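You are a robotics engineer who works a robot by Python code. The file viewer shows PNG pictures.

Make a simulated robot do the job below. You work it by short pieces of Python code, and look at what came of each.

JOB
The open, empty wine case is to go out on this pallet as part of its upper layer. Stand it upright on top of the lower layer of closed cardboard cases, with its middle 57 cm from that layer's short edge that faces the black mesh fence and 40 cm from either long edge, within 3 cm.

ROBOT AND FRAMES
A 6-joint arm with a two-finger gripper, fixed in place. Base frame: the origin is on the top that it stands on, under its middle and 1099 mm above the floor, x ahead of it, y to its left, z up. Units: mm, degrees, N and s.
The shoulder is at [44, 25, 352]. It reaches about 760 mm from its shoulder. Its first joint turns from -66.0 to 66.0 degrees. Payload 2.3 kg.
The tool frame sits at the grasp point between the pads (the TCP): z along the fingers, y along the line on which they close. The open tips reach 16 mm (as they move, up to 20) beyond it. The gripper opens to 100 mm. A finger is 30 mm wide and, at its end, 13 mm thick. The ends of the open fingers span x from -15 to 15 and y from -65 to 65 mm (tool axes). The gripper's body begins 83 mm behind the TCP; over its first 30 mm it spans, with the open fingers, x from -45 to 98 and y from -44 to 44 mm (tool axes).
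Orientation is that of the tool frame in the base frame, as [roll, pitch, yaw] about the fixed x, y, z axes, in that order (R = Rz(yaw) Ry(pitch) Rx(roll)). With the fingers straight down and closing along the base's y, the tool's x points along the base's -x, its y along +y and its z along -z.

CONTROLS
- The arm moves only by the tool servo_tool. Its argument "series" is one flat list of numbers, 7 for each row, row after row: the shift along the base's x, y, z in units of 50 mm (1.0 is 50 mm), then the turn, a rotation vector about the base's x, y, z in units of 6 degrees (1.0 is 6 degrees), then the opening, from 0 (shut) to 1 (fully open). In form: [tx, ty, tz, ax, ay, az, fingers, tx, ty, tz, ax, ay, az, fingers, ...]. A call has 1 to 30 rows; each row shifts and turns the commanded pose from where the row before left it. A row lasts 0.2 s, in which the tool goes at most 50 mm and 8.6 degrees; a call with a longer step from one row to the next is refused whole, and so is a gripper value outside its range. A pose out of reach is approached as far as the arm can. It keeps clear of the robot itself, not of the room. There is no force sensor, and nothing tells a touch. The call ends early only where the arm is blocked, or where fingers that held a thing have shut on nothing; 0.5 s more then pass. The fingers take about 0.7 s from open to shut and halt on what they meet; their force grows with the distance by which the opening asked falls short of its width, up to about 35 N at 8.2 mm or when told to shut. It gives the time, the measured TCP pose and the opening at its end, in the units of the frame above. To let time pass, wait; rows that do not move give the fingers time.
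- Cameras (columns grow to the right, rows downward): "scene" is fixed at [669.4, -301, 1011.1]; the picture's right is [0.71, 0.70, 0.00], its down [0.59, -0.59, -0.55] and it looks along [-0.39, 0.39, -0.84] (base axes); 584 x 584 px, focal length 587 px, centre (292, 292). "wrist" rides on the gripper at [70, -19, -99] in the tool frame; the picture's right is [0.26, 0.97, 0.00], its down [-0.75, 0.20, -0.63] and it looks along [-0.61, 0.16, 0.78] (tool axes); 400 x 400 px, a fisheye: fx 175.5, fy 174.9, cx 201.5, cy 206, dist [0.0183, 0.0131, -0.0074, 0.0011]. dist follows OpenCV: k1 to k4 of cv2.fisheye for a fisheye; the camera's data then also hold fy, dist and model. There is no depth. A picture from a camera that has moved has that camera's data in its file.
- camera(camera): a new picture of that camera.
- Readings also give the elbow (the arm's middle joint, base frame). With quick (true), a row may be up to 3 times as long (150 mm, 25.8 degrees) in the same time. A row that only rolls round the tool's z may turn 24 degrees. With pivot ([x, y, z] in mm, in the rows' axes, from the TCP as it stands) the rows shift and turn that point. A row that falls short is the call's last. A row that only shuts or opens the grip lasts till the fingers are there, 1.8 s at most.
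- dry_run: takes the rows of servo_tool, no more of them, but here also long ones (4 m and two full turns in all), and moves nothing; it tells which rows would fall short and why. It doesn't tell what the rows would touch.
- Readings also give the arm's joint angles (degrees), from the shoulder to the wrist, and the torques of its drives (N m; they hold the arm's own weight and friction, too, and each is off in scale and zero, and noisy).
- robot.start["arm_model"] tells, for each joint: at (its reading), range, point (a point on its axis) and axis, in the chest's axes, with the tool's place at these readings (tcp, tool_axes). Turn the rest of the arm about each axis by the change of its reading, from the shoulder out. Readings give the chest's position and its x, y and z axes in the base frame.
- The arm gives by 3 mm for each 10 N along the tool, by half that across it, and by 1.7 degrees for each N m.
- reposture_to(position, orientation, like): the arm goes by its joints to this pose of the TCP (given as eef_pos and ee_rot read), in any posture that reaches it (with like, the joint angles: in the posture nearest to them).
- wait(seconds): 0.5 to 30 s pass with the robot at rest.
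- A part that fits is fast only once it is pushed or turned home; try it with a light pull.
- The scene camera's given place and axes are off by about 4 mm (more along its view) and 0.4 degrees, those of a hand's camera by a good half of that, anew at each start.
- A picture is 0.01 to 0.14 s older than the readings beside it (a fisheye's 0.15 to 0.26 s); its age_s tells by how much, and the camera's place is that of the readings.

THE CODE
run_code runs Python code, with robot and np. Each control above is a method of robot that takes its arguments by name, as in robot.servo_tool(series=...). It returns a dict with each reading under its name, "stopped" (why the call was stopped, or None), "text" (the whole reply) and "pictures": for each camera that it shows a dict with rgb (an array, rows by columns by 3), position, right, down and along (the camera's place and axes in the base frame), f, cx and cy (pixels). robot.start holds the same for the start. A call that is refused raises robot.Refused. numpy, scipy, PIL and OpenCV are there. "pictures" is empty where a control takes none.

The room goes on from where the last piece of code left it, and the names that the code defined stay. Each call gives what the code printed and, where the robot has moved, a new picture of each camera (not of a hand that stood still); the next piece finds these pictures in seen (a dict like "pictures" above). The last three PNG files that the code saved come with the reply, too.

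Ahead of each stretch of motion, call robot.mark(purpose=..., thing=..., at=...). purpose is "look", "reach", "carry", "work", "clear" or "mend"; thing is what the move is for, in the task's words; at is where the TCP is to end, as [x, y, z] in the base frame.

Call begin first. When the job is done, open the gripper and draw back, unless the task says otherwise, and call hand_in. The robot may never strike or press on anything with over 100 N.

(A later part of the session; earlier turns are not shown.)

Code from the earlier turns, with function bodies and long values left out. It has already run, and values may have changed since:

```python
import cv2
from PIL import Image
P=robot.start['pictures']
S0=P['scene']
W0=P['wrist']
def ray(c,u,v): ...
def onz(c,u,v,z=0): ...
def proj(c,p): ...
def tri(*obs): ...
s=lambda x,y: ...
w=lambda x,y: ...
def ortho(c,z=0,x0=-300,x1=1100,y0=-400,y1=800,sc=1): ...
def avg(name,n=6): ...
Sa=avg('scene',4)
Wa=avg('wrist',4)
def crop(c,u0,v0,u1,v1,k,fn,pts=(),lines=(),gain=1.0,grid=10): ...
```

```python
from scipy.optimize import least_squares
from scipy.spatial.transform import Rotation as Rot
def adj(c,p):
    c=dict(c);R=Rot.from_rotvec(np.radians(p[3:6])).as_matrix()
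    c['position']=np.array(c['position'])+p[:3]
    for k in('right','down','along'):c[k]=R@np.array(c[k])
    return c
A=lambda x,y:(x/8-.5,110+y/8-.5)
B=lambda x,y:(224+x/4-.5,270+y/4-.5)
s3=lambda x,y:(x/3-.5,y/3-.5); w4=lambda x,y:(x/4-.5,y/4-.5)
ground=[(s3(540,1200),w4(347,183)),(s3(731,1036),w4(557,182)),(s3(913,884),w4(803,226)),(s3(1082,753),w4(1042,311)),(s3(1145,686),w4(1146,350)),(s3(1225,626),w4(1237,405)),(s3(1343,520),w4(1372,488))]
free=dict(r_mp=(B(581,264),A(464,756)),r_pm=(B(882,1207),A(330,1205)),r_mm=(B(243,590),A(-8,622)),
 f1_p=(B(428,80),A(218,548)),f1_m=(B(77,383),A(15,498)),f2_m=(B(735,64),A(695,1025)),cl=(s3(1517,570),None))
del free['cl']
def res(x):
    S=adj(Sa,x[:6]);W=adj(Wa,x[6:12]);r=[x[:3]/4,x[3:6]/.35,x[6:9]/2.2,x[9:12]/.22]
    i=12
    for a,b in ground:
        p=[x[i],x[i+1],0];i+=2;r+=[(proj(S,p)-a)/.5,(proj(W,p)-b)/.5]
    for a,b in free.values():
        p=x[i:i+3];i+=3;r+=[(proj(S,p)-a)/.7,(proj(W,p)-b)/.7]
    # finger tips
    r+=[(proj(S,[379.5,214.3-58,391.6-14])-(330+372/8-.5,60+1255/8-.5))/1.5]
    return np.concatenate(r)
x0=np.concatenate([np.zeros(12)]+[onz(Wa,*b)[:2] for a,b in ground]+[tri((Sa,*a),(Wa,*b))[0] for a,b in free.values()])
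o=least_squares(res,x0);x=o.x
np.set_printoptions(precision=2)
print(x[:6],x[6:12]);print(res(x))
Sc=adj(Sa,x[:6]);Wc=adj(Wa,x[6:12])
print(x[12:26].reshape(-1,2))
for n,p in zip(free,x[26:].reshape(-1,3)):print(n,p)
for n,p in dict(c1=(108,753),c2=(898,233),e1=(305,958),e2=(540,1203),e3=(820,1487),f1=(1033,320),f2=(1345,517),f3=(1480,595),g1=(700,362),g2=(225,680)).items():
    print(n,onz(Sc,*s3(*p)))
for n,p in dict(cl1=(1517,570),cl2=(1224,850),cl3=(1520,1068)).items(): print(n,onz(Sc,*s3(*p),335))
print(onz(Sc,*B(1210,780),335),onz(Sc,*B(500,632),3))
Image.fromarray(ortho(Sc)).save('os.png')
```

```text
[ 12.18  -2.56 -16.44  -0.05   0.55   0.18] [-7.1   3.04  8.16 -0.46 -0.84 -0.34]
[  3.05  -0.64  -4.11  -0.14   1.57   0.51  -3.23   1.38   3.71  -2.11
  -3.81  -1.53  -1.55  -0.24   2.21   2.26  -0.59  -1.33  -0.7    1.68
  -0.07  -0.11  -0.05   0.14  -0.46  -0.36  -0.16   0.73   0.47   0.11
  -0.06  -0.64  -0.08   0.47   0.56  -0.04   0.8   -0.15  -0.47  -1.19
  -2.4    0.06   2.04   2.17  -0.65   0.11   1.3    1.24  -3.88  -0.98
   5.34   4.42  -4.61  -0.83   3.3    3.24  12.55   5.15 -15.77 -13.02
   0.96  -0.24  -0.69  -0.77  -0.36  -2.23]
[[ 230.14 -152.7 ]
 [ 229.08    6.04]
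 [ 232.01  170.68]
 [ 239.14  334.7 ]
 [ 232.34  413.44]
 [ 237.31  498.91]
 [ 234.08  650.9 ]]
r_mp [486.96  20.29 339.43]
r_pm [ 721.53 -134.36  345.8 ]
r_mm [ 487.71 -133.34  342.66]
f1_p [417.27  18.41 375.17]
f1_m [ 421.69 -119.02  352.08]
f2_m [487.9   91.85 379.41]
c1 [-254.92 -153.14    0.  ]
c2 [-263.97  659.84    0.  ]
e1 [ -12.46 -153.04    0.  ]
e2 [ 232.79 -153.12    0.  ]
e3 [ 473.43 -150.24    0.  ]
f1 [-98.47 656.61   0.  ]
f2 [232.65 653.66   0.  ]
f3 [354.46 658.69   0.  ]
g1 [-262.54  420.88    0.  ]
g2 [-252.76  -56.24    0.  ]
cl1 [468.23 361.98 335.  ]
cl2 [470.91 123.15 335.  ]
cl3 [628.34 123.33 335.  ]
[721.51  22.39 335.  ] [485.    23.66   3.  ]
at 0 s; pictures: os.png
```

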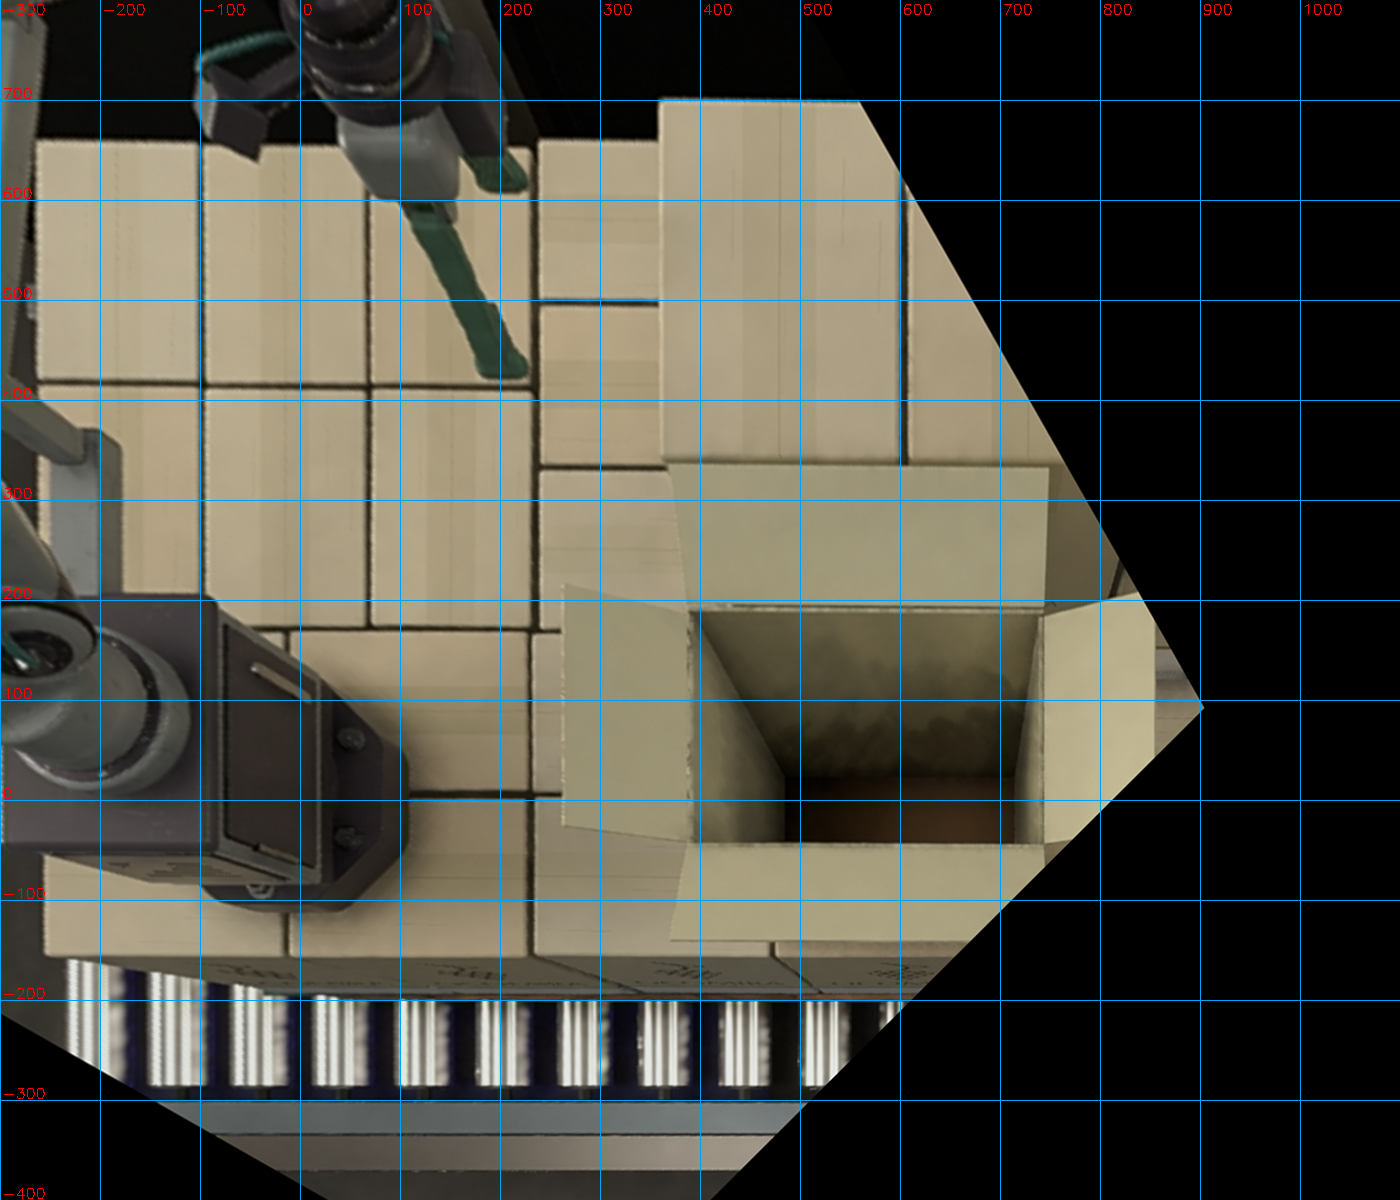

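```python
del free['f1_m'];del free['r_mm']
x0=np.concatenate([np.zeros(12)]+[onz(Wa,*b)[:2] for a,b in ground]+[tri((Sa,*a),(Wa,*b))[0] for a,b in free.values()])
al=np.array(Sa['along'])
def res2(x):
    r=res(x); t=x[:3]; r[:3]=(t-al*(t@al))/3.5+al*(t@al)/9; return r
o=least_squares(res2,x0);x=o.x
print(x[:6],x[6:12]);print(res2(x))
xs=x[:6].copy();xw=x[6:12].copy()
Sc=adj(Sa,x[:6]);Wc=adj(Wa,x[6:12])
print(x[12:26].reshape(-1,2))
for n,p in zip(free,x[26:].reshape(-1,3)):print(n,p)
for n,p in dict(c1=(108,753),c2=(898,233),e1=(305,958),e2=(540,1203),e3=(820,1487),f1=(1033,320),f2=(1345,517),f3=(1480,595),g1=(700,362),g2=(225,680)).items():
    print(n,onz(Sc,*s3(*p)))
for n,p in dict(cl1=(1517,570),cl2=(1224,850),cl3=(1520,1068)).items(): print(n,onz(Sc,*s3(*p),335))
zr=x[28];zf=x[34]
print('rim',onz(Sc,*B(1210,780),zr),onz(Sc,*B(243,590),zr),'floor',onz(Sc,*B(500,632),3))
print('flap',onz(Sc,*B(77,383),zf))
Image.fromarray(ortho(Sc)).save('os.png')
```

```text
[-1.64  3.36 -9.22 -0.35 -0.16  0.04] [ 0.56  0.02  1.33  0.01 -0.05 -0.06]
[ 0.18  0.3  -1.22 -0.99 -0.45  0.12  0.26  0.01  0.6   0.07 -0.25 -0.29
  0.02  0.24  0.25 -0.24  0.56 -0.76 -1.27 -0.15  0.31  0.54  0.29 -0.67
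 -0.75  0.07  0.38  0.88  0.    0.33  0.34 -0.13 -0.67  0.43  0.72  0.76
  0.17 -0.65 -0.96 -0.12 -0.5   0.01  0.39  0.43 -0.42  0.07  0.79  0.77
  0.01  0.   -0.01 -0.01  1.14 -0.28 -0.75 -0.84  0.38  0.38]
[[ 229.92 -150.04]
 [ 229.47    8.25]
 [ 232.72  171.88]
 [ 239.91  334.92]
 [ 233.19  413.28]
 [ 238.18  498.44]
 [ 235.17  649.86]]
r_mp [481.67  27.1  337.3 ]
r_pm [ 717.57 -127.06  334.26]
f1_p [413.93  25.83 373.9 ]
f2_m [481.39  97.96 377.86]
c1 [-251.46 -150.93    0.  ]
c2 [-254.58  653.94    0.  ]
e1 [ -12.24 -150.96    0.  ]
e2 [ 231.18 -151.17    0.  ]
e3 [ 471.47 -148.41    0.  ]
f1 [-92.17 652.29   0.  ]
f2 [234.77 652.46  -0.  ]
f3 [355.75 658.59   0.  ]
g1 [-254.87  418.07   -0.  ]
g2 [-248.65  -54.63    0.  ]
cl1 [463.77 366.17 335.  ]
cl2 [465.5  127.72 335.  ]
cl3 [623.37 128.77 335.  ]
rim [716.87  26.64 337.3 ] [ 482.57 -126.32  337.3 ] floor [483.6   25.93   3.  ]
flap [ 412.73 -125.22  373.9 ]
at 0 s; pictures: os.png
```

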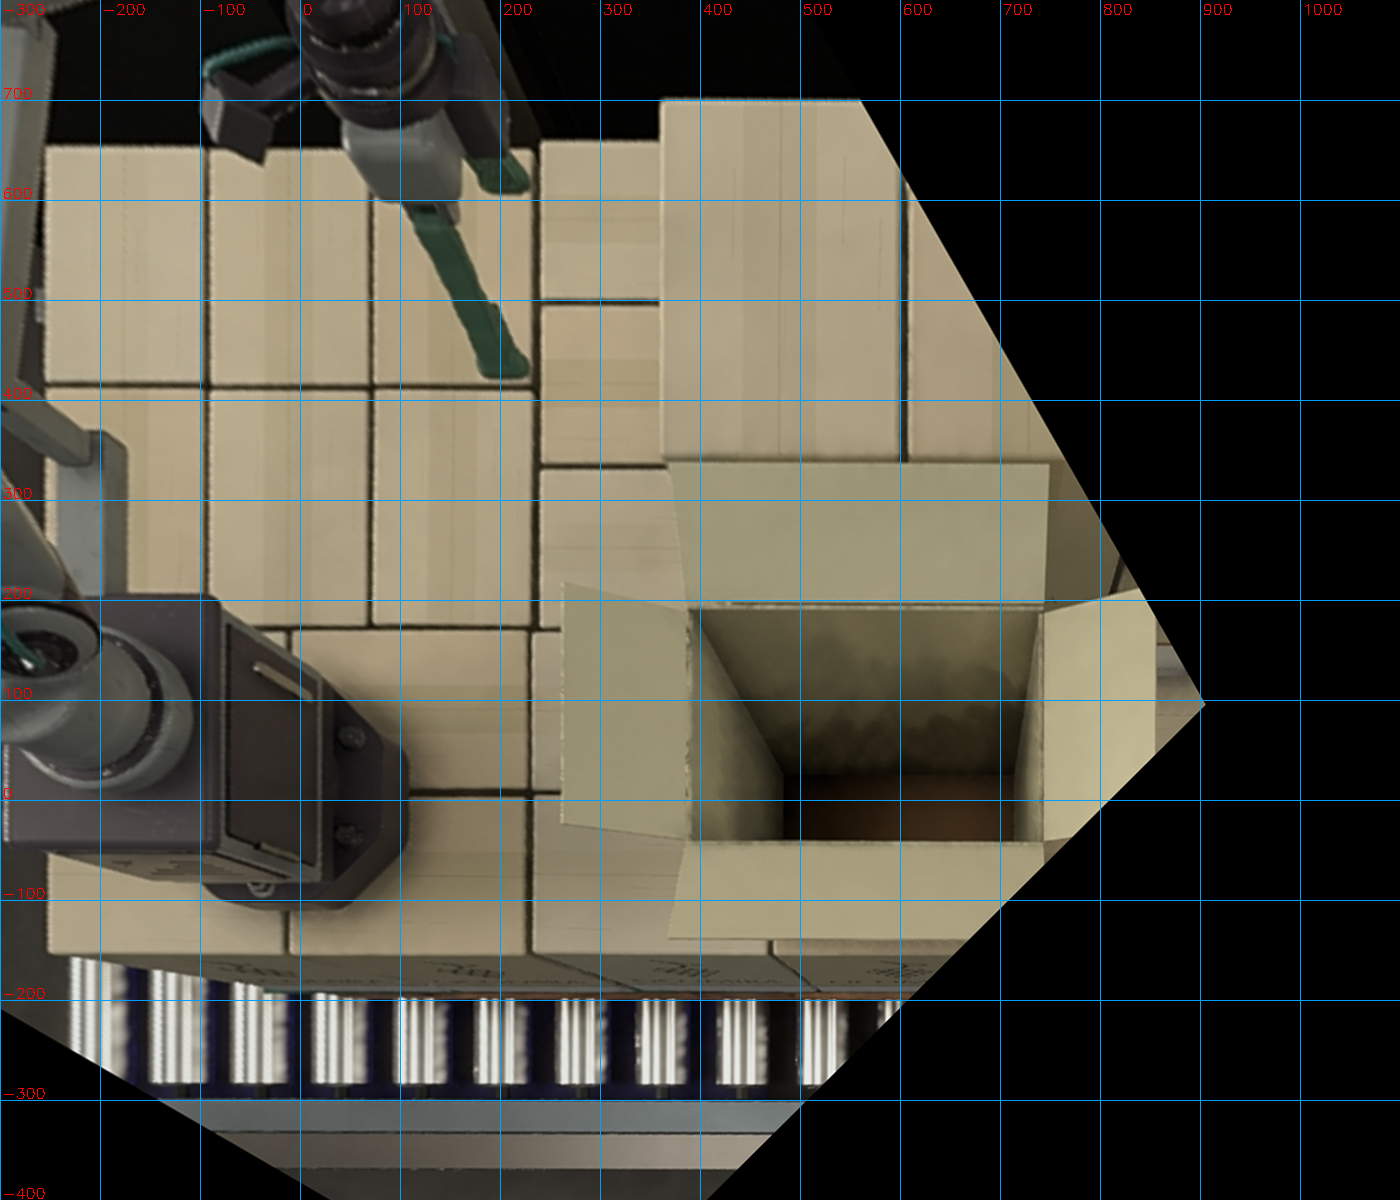

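```python
M=robot.start['arm_model'];CH=np.array(robot.start['chest position'])
q0=np.array(M['at']);AX=np.array(M['axis']);PT=np.array(M['point']);RG=np.array(M['range'])
J=[0,1,3,4,5,6]
def fk(q,full=False):
    R=np.eye(3);t=np.zeros(3);ps=[]
    for i in J:
        ps.append(R@PT[i]+t+CH)
        Ri=Rot.from_rotvec(AX[i]/np.linalg.norm(AX[i])*np.radians(q[i]-q0[i])).as_matrix()
        t=R@(PT[i]-Ri@PT[i])+t;R=R@Ri
    p=R@np.array(M['tcp'])+t+CH;Rt=R@np.array(M['tool_axes']).T
    return (p,Rt,ps) if full else (p,Rt)
def ik(p,R,qi):
    def f(v):
        q=np.zeros(7);q[J]=v;a,b=fk(q);return np.r_[a-p,200*Rot.from_matrix(b@R.T).as_rotvec()]
    o=least_squares(f,np.array(qi,float)[J]);q=np.zeros(7);q[J]=o.x;return q,np.linalg.norm(o.fun)
def Rg(yaw,pitch=30,sg=1):
    a=np.radians(pitch);z=np.array([np.cos(a),0,-np.sin(a)]);y=sg*np.array([np.sin(a),0,np.cos(a)])
    return Rot.from_euler('z',yaw,degrees=True).as_matrix()@np.stack([np.cross(y,z),y,z],1)
hinge=np.array([480.,-49.7,336.]);zt=Rg(0)[:,2]
for sg in(1,-1):
    print('sg',sg,'tool x',Rg(0,30,sg)[:,0])
    for n,p,yaw in[('pre',hinge-zt*70+[0,125,0],0),('pre2',hinge-zt*105+[0,40,0],0),('g',hinge-zt*25,0),('mid',np.array([318,-117,380]),55),('end',np.array([318,109,349]),90)]:
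        print(n,p,ik(p,Rg(yaw,30,sg),[0,0,0,130,0,-30,-90*sg]))
```

```text
sg 1 tool x [0. 1. 0.]
pre [419.38  75.3  371.  ] (array([-17.77,  -0.82,   0.  , 141.45,  39.53, -24.53,  62.21]), np.float64(2.843615045007445e-11))
pre2 [389.07  -9.7  388.5 ] (array([  2.75, -12.11,   0.  , 146.79, 170.62,  14.83, -82.3 ]), np.float64(3.9346926024922395e-13))
g [458.35 -49.7  348.5 ] (array([ 10.35,   8.51,   0.  , 137.29, -20.17, -26.82, 102.93]), np.float64(3.9501748844542326e-10))
mid [ 318 -117  380] (array([ 51.74,  13.87,   0.  , 119.25,  57.14,  80.81, -44.92]), np.float64(1.7146269663289374e-13))
end [318 109 349] (array([ 13.41,  15.71,   0.  , 126.09,  60.99,  74.42, -51.35]), np.float64(1.950892466904767e-13))
sg -1 tool x [ 0. -1.  0.]
pre [419.38  75.3  371.  ] (array([-17.76,  -0.82,   0.  , 141.46,  39.49, -24.54, 242.24]), np.float64(3.893359292808955e-11))
pre2 [389.07  -9.7  388.5 ] (array([  2.76, -12.11,   0.  , 146.8 , 170.58,  14.85,  97.73]), np.float64(4.089345467296618e-13))
g [458.35 -49.7  348.5 ] (array([ 10.36,   8.52,   0.  , 137.3 , -20.18, -26.84, 282.93]), np.float64(4.2217119344471573e-10))
mid [ 318 -117  380] (array([ 51.74,  13.89,   0.  , 119.25,  57.14,  80.81, 135.07]), np.float64(3.7417118720552107e-13))
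end [318 109 349] (array([ 13.41,  15.73,   0.  , 126.08,  60.99,  74.41, 128.65]), np.float64(2.3639001413564826e-13))
at 0 s; pictures: none, as the robot has not moved
```

```python
cur_p=np.array(robot.start['eef_pos']);cur_R=Rot.from_euler('xyz',robot.start['ee_rot'],degrees=True).as_matrix()
def rows(poses,p=None,R=None):
    p=cur_p if p is None else p;R=cur_R if R is None else R;out=[]
    for a,b,g in poses:
        out+=list((a-p)/50)+list(np.degrees(Rot.from_matrix(b@R.T).as_rotvec())/6)+[g];p,R=a,b
    r=np.array(out).reshape(-1,7)
    print('rows',len(r),'max step',(np.linalg.norm(r[:,:3],axis=1)*50).max().round(1),(np.linalg.norm(r[:,3:6],axis=1)*6).max().round(1))
    return [float(v) for v in out]
from scipy.spatial.transform import Slerp
pre=hinge-zt*85+[0,75,0]
qp,_=ik(pre,Rg(0),[0,0,0,140,20,-20,70]);print(pre,qp)
def ease(n):
    v=np.minimum(1,np.minimum((np.arange(n)+1)/2.5,(n-np.arange(n))/3));return np.cumsum(v)/v.sum()
poses=[];q=q0
h0=np.degrees(np.arctan2(cur_p[1],cur_p[0]))
for t in ease(17):
    qq=q0+(qp-q0)*t;pj,Rj=fk(qq)
    poses.append((pj,Rot.from_matrix(Rj).as_matrix(),1-.45*t));print(pj.round(0),qq.round(0))
poses[-1]=(pre,Rg(0),.55)
sr=rows(poses)
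print(robot.dry_run(series=sr))
```

```text
[406.39  25.3  378.5 ] [ -6.47  -6.54   0.   144.97  17.37 -19.07  76.77]
[384. 213. 389.] [-29.  22.   0.  77.   1.  79.  31.]
[390. 209. 385.] [-28.  21.   0.  81.   1.  74.  33.]
[397. 204. 380.] [-26.  19.   0.  85.   3.  67.  36.]
[404. 198. 376.] [-25.  17.   0.  90.   4.  60.  39.]
[411. 190. 372.] [-23.  15.   0.  94.   5.  54.  42.]
[417. 182. 370.] [-22.  13.   0.  99.   6.  47.  46.]
[421. 172. 368.] [-20.  11.   0. 104.   7.  41.  49.]
[426. 161. 367.] [-19.   9.   0. 108.   8.  34.  52.]
[429. 148. 366.] [-17.   7.   0. 113.   9.  27.  55.]
[430. 134. 366.] [-16.   5.   0. 117.  11.  21.  58.]
[431. 118. 367.] [-14.   3.   0. 122.  12.  14.  61.]
[430. 102. 368.] [-12.   1.   0. 127.  13.   7.  64.]
[427.  84. 370.] [-11.  -1.   0. 131.  14.   1.  67.]
[422.  65. 373.] [ -9.  -3.   0. 136.  15.  -6.  71.]
[415.  45. 375.] [ -8.  -5.   0. 140.  16. -12.  74.]
[410.  32. 377.] [ -7.  -6.   0. 143.  17. -17.  76.]
[406.  25. 378.] [ -6.  -7.   0. 145.  17. -19.  77.]
rows 17 max step 20.9 7.1
{'stopped': None, 'text': 'every row is in reach', 'every row is in reach': '', 'pictures': {}}
at 0 s; pictures: scene, wrist
```

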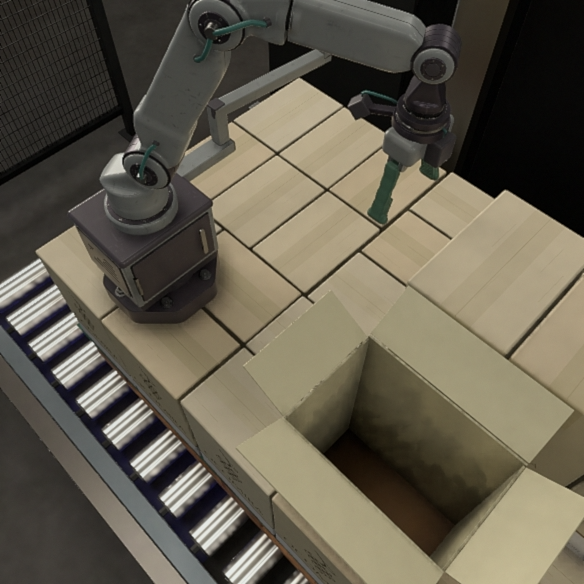

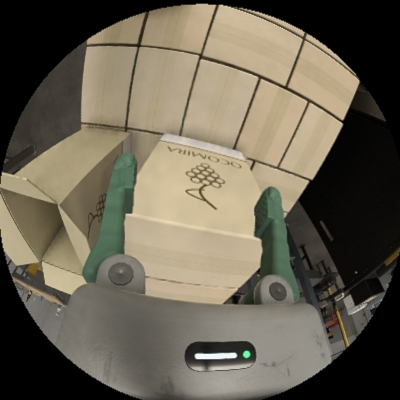

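```python
def hand_pts(g):
    h=g*50;P=[]
    for sgn in(1,-1):
        for t in np.linspace(0,1,8):
            for xx in(-15,15):
                for yy in(0,15):
                    P.append([xx,sgn*((h*(1-t)+25*t)+yy),20-100*t])
    for xx in(-45,25,98):
        for yy in(-44,44):
            for zz in(-83,-115,-150):P.append([xx,yy,zz])
    return np.array(P,float)
def dbox(P,lo,hi):
    return np.linalg.norm(np.maximum(0,np.maximum(np.array(lo)-P,P-np.array(hi))),axis=1).min()
def case_pts():
    P=[];a,b,h=120,79,337
    for u in np.linspace(-1,1,25):
        for sgn in(1,-1):
            for z in np.linspace(0,h,18):P+=[[sgn*a,u*b,z],[u*a,sgn*b,z]]
            for l in np.linspace(0,79,9):P+=[[sgn*(a+l*.866),u*b,h+l*.5],[u*a,sgn*(b+l*.866),h+l*.5]]
    return np.array(P)
CP=case_pts();C0=np.array([599.5,-49.7,0])
from scipy.spatial import cKDTree
kt=cKDTree(CP+C0)
poses=[]
for t in ease(16):
    qq=q0+(qp-q0)*t;qq[1]-=2.5*np.sin(np.pi*t);qq[3]+=2.5*np.sin(np.pi*t);pj,Rj=fk(qq)
    poses.append((pj,Rot.from_matrix(Rj).as_matrix(),max(.5,1-.7*t)))
poses[-1]=(pre,Rg(0),.5)
for p,R,g in poses:
    H=hand_pts(g)@R.T+p
    print(p.round(0),round(g,2),round(dbox(H,[458,123,0],[800,368,338])),round(kt.query(H)[0].min()))
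sr=rows(poses);print(robot.dry_run(series=sr)['text'])
```

```text
[383. 212. 390.] 0.98 66 98
[388. 207. 386.] 0.94 58 96
[393. 201. 381.] 0.89 49 94
[399. 193. 378.] 0.84 42 91
[403. 184. 375.] 0.79 38 89
[408. 174. 372.] 0.74 35 85
[412. 163. 370.] 0.69 33 81
[415. 150. 369.] 0.65 33 71
[418. 136. 368.] 0.6 33 55
[420. 121. 368.] 0.55 34 37
[420. 104. 369.] 0.5 35 21
[420.  86. 370.] 0.5 40 23
[417.  67. 372.] 0.5 55 27
[413.  46. 375.] 0.5 76 24
[409.  32. 377.] 0.5 89 25
[406.  25. 378.] 0.5 95 24
rows 16 max step 20.9 7.6
every row is in reach
at 0 s; pictures: scene, wrist
```

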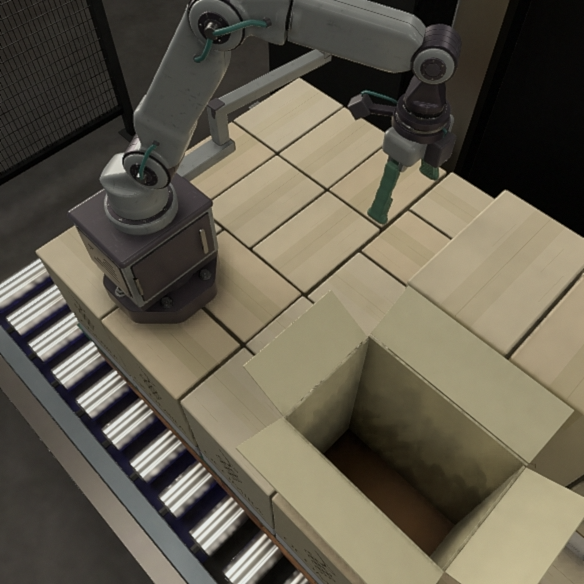

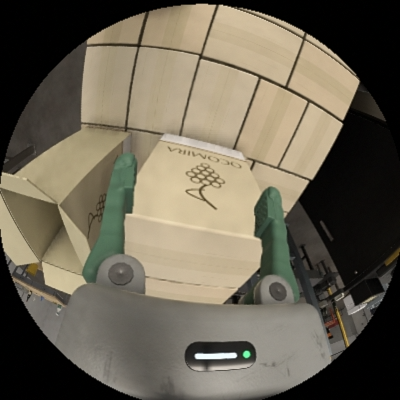

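```python
robot.mark(purpose="reach",thing="open, empty wine case",at=[float(v) for v in (hinge-zt*25).round(1)])
r=robot.servo_tool(series=sr);print(r['text'])
cur_p,cur_R=poses[-1][:2]
```

```text
time: 3.7
eef_pos: [405.2, 24.0, 380.1]
ee_rot: [119.9, 0.2, 90.0]
width: 49.8
joint angles: [-6.4, -6.8, 0.0, 145.0, 17.3, -18.9, 76.8]
joint torques: [-0.32, -3.56, -0.28, -3.49, 0.02, -0.98, -0.03]
elbow: [40.6, 3.7, 649.9]
joints allow a turn about the tool's z of: [90.0, -250.0]
chest position: [0.6, 0.2, 351.5]
chest axes: [[1.0, 0.0, 0.0], [0.0, 1.0, 0.0], [0.0, 0.0, 1.0]]
at 4 s; pictures: scene, wrist
```

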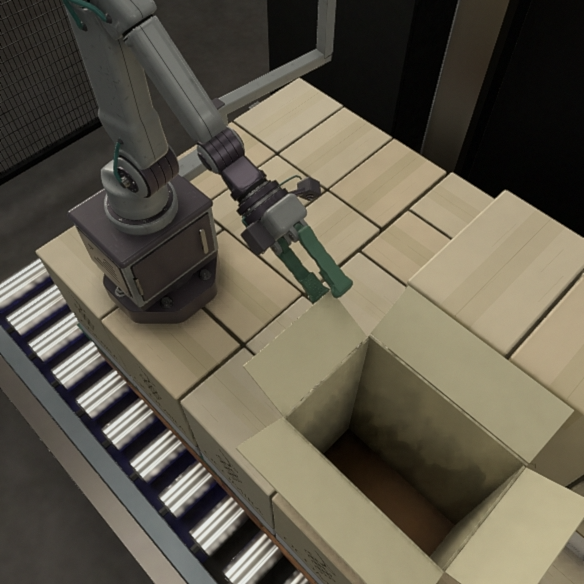

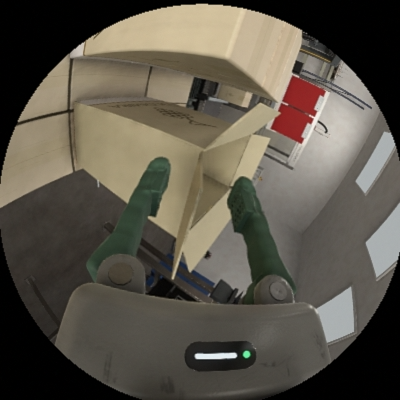

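```python
W1=avg('wrist',3);S1=adj(avg('scene',3),xs)
print({a:b for a,b in W1.items() if a!='rgb'})
L=[([481.7,27,337.3],[413.9,26,373.9]),([413.9,26,373.9],[412.7,-125.2,373.9]),([412.7,-125.2,373.9],[482,-126.3,337.3])]
crop(W1,130,130,280,290,9,'a.png',pts=[l[0] for l in L]+[L[2][1]],gain=1.3)
crop(S1,230,200,400,370,8,'b.png',gain=1.2)
```

```text
{'position': array([313. ,  94.6, 413.2]), 'right': array([0.48, 0.26, 0.84]), 'down': array([-0.44, -0.75,  0.49]), 'along': array([ 0.75, -0.61, -0.25]), 'f': 175.5, 'cx': 201.5, 'cy': 206.0, 'fy': 174.9, 'dist': array([ 0.02,  0.01, -0.01,  0.  ]), 'model': 'fisheye', 'age_s': 0.199}
at 4 s; pictures: a.png, b.png
```

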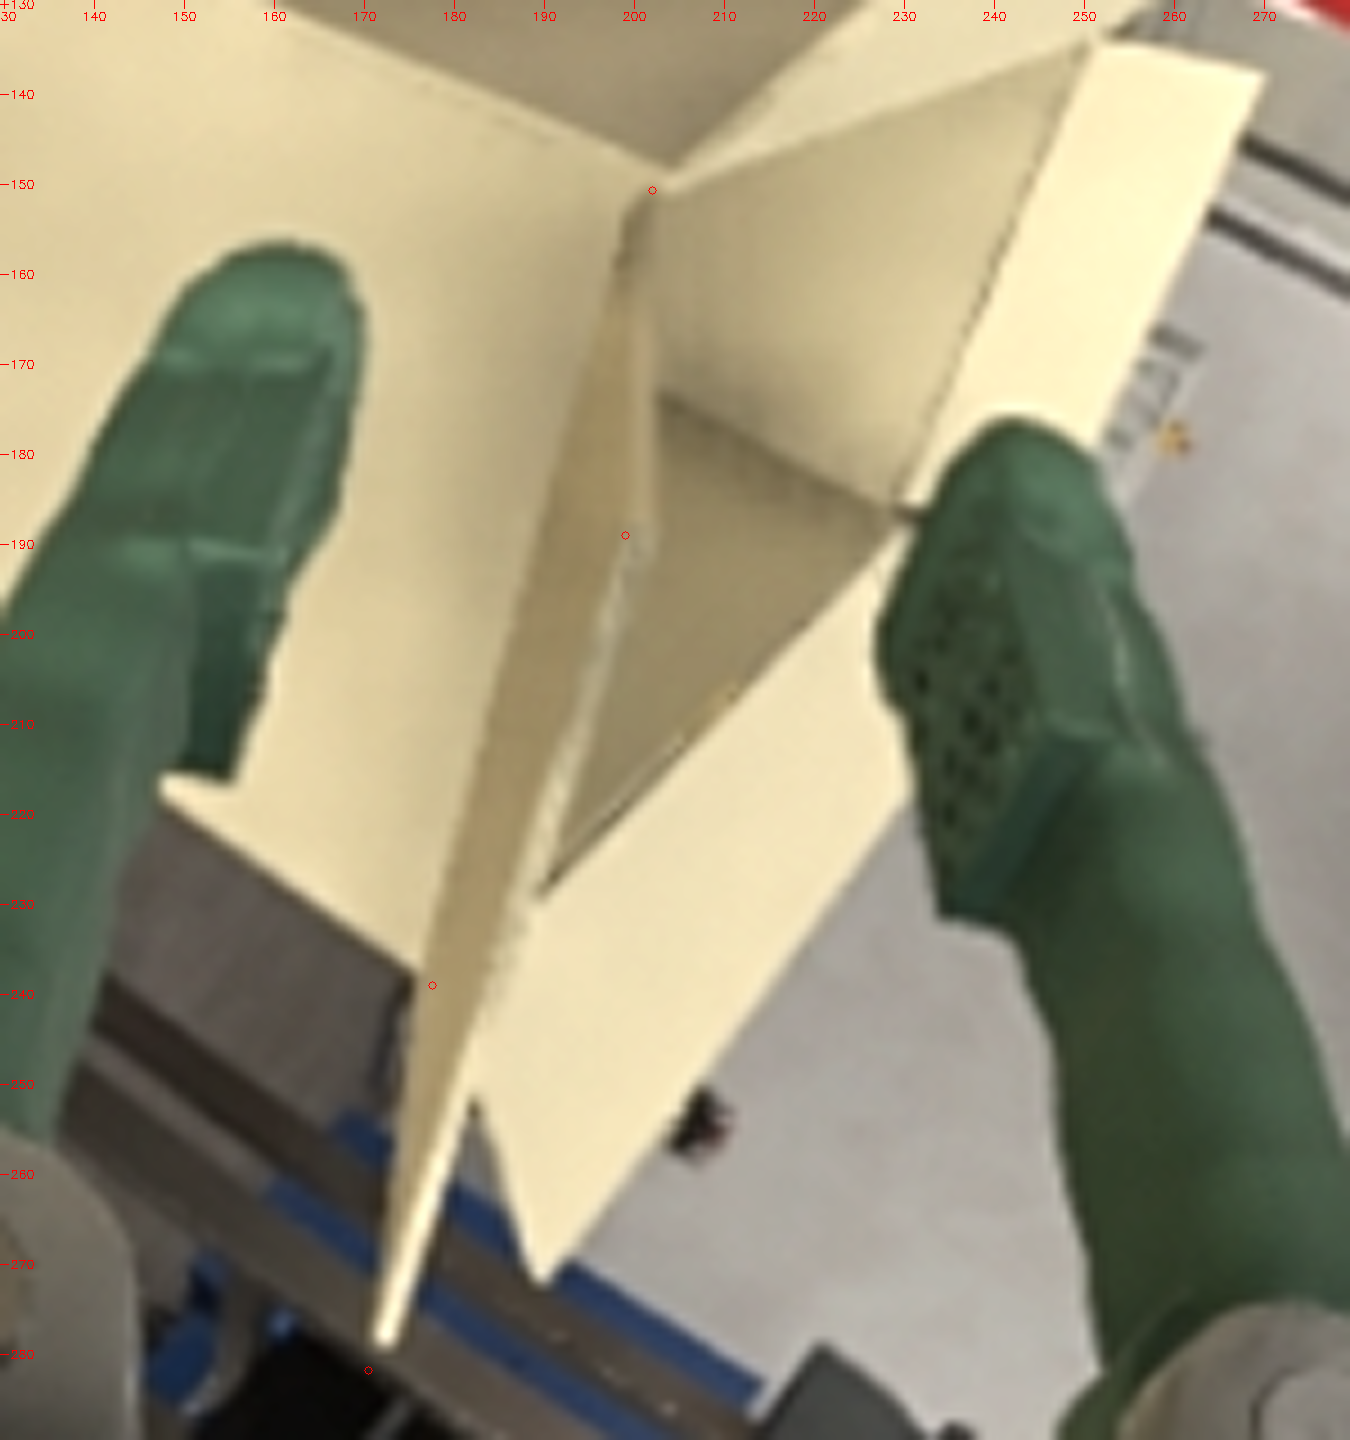

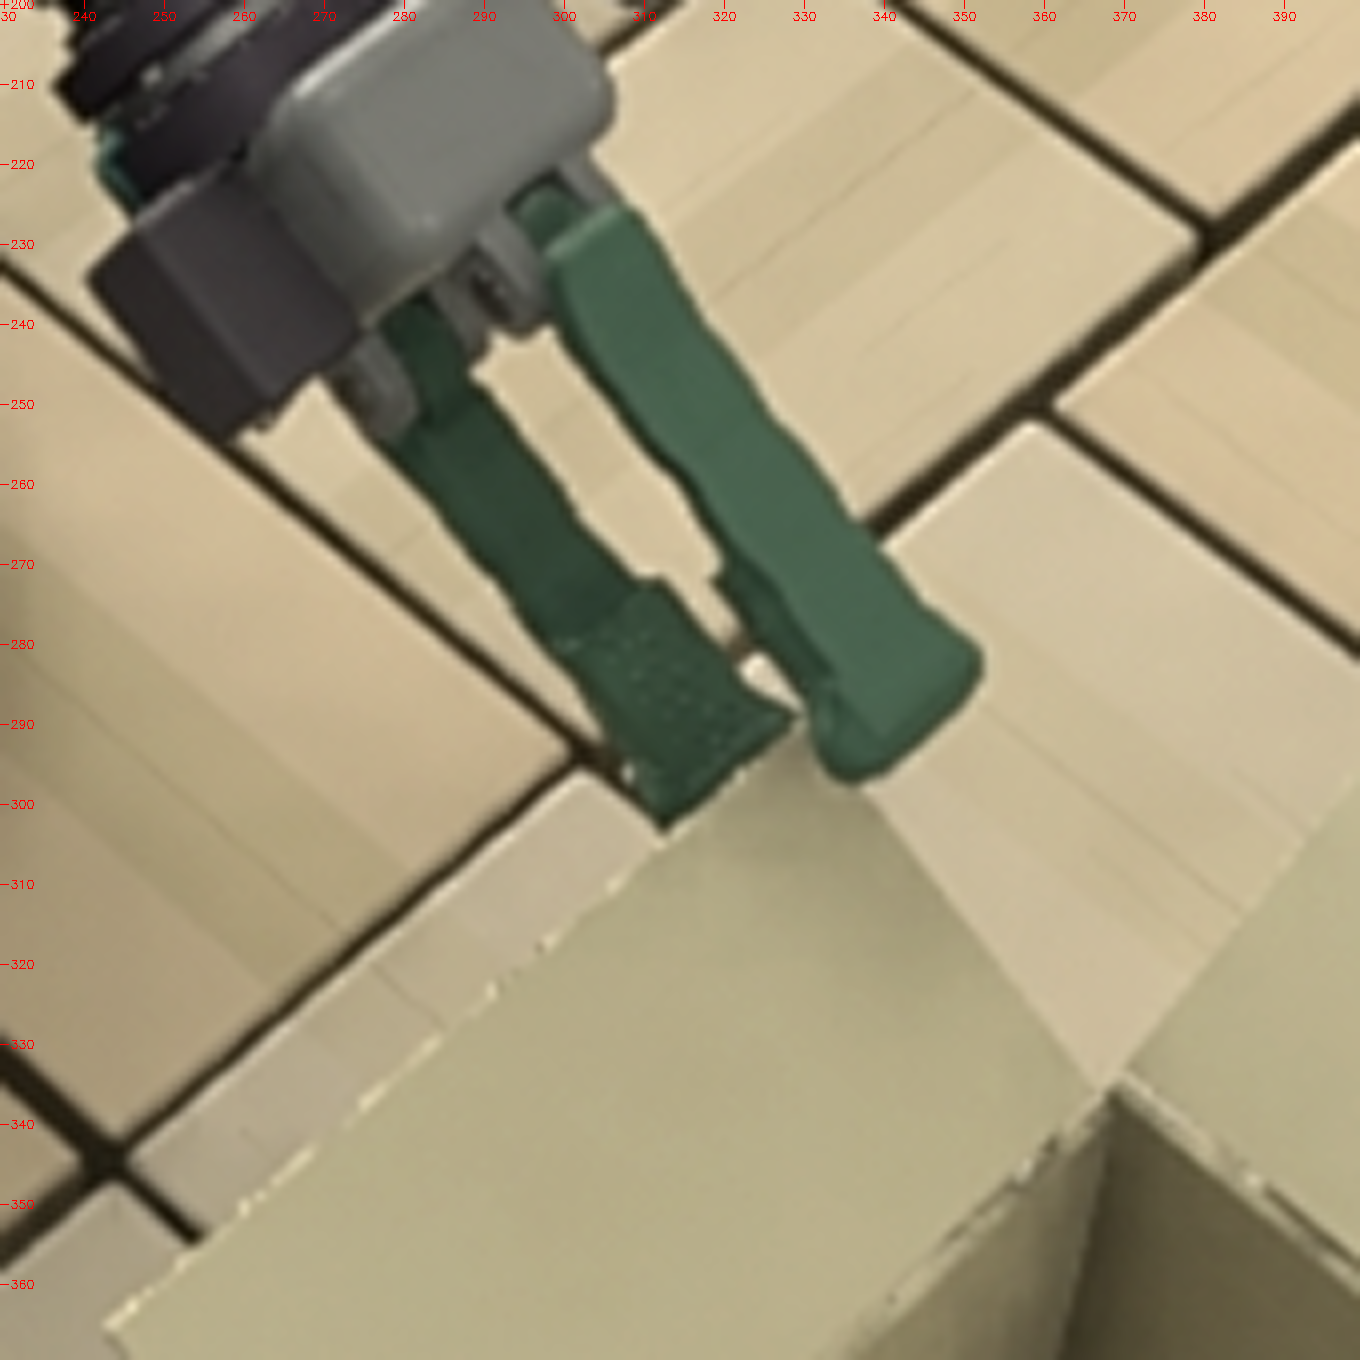

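```python
A9=lambda x,y:(130+x/9-.5,130+y/9-.5)
print(tri((Sc,*B(428,80)),(W1,*A9(655,530))))
print(tri((Sc,*B(77,383)),(W1,*A9(397,1347))))
print(tri((Sc,*B(578,262)),(W1,*A9(660,185))))
print(tri((Sc,*B(240,588)),(W1,*A9(428,978))))
print(tri((Sc,*B(1210,783)),(W1,*A9(1095,40))))
print(tri((Sc,*B(882,1207)),(W1,*A9(900,512))))
print(tri((Sc,*B(47,712)),(W1,*A9(540,1285))))
```

```text
(array([415. ,  25.9, 375.4]), [1.0, 1.0])
(array([ 415.8, -124.8,  375.8]), [2.5, 2.5])
(array([481.2,  27.6, 338. ]), [0.6, 0.6])
(array([ 481.7, -125.8,  336.1]), [0.6, 0.6])
(array([717.1,  25.1, 336.8]), [1.0, 1.0])
(array([ 718. , -126.6,  335.7]), [0.7, 0.7])
(array([ 482.4, -197.4,  377.8]), [2.0, 2.0])
at 4 s; pictures: none, as the robot has not moved
```

```python
G=hinge-zt*27
cur_p=(np.array(r['eef_pos'])+pre)/2
poses=[]
for t in ease(6):
    p=cur_p+(G-cur_p)*np.array([t**1.2,t**.9,t**1.2]);poses.append((p,Rg(0),.5-.25*t))
poses.append((G,Rg(0),.2));poses.append((G,Rg(0),0.))
sr=rows(poses)
robot.mark(purpose="reach",thing="open, empty wine case",at=[float(v) for v in G.round(1)])
r=robot.servo_tool(series=sr);print(r['text'])
cur_p,cur_R=poses[-1][:2]
```

```text
rows 8 max step 22.7 0.0
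time: 6.1
eef_pos: [458.2, -49.7, 350.8]
ee_rot: [119.6, -0.2, 90.0]
width: 2.7
joint angles: [10.4, 8.3, 0.0, 137.5, -20.2, -27.2, 103.0]
joint torques: [0.01, -4.25, -0.36, -1.79, 0.05, -0.46, -0.01]
elbow: [118.0, -20.5, 641.0]
joints allow a turn about the tool's z of: [70.0, -270.0]
chest position: [0.6, 0.2, 351.5]
chest axes: [[1.0, 0.0, 0.0], [0.0, 1.0, 0.0], [0.0, 0.0, 1.0]]
at 6 s; pictures: scene, wrist
```

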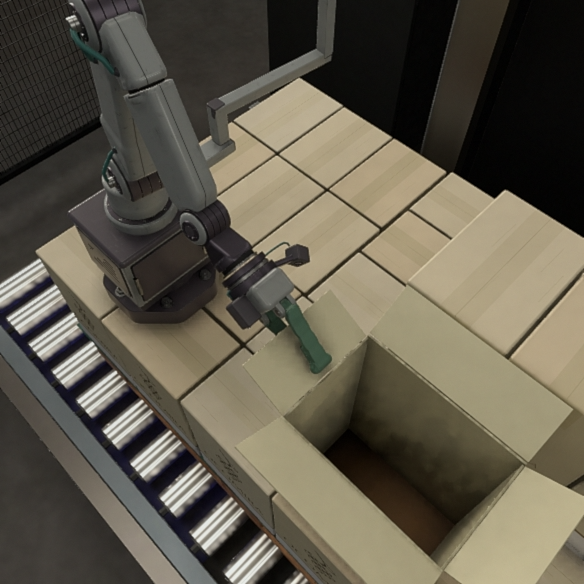

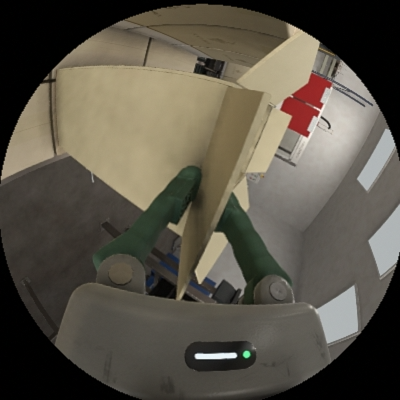

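```python
Wg=seen['wrist'];Sg=adj(seen['scene'],xs);rg=r
robot.mark(purpose="carry",thing="open, empty wine case",at=[318.,109.,350.])
poses=[(G+np.array([0,0,40])*t,Rg(0),0.) for t in ease(5)]
r=robot.servo_tool(series=rows(poses));print(r['text'])
cur_p,cur_R=poses[-1][:2]
```

```text
rows 5 max step 12.5 0.0
time: 7.5
eef_pos: [457.5, -48.2, 389.3]
ee_rot: [120.3, 0.0, 90.0]
width: 2.7
joint angles: [10.2, 1.9, 0.0, 132.7, -32.7, -16.5, 116.6]
joint torques: [-0.17, -6.47, -0.41, -4.1, 0.27, -1.44, -0.01]
elbow: [82.1, -14.7, 649.6]
joints allow a turn about the tool's z of: [60.0, -290.0]
chest position: [0.6, 0.2, 351.5]
chest axes: [[1.0, 0.0, 0.0], [0.0, 1.0, 0.0], [0.0, 0.0, 1.0]]
at 8 s; pictures: scene, wrist
```

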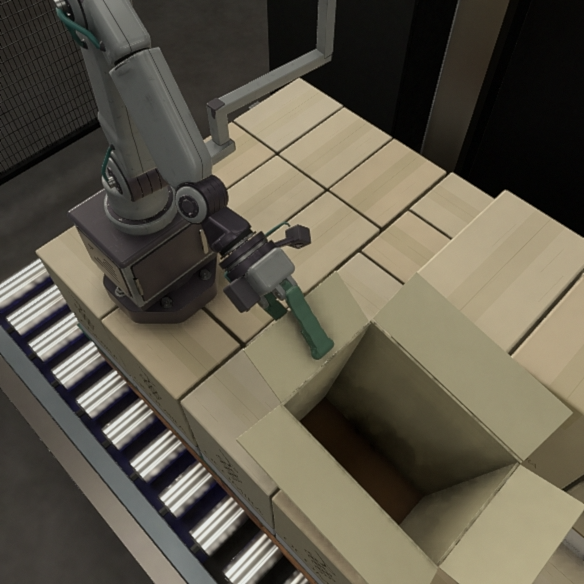

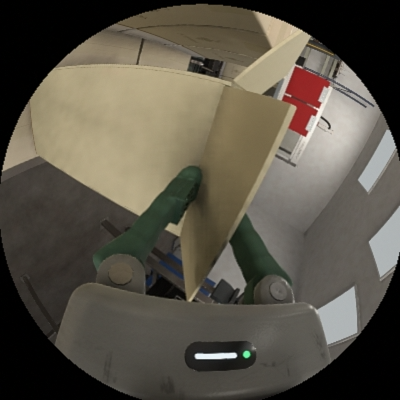

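```python
W2=avg('wrist',3);S2=adj(avg('scene',3),xs)
crop(S2,224,260,584,584,4,'b.png',grid=20,gain=1.2)
crop(W2,10,10,330,320,5,'a.png',grid=20,gain=1.4)
crop(Wg,10,10,330,320,5,'c.png',grid=20,gain=1.4)
```

```text
at 8 s; pictures: b.png, a.png, c.png
```

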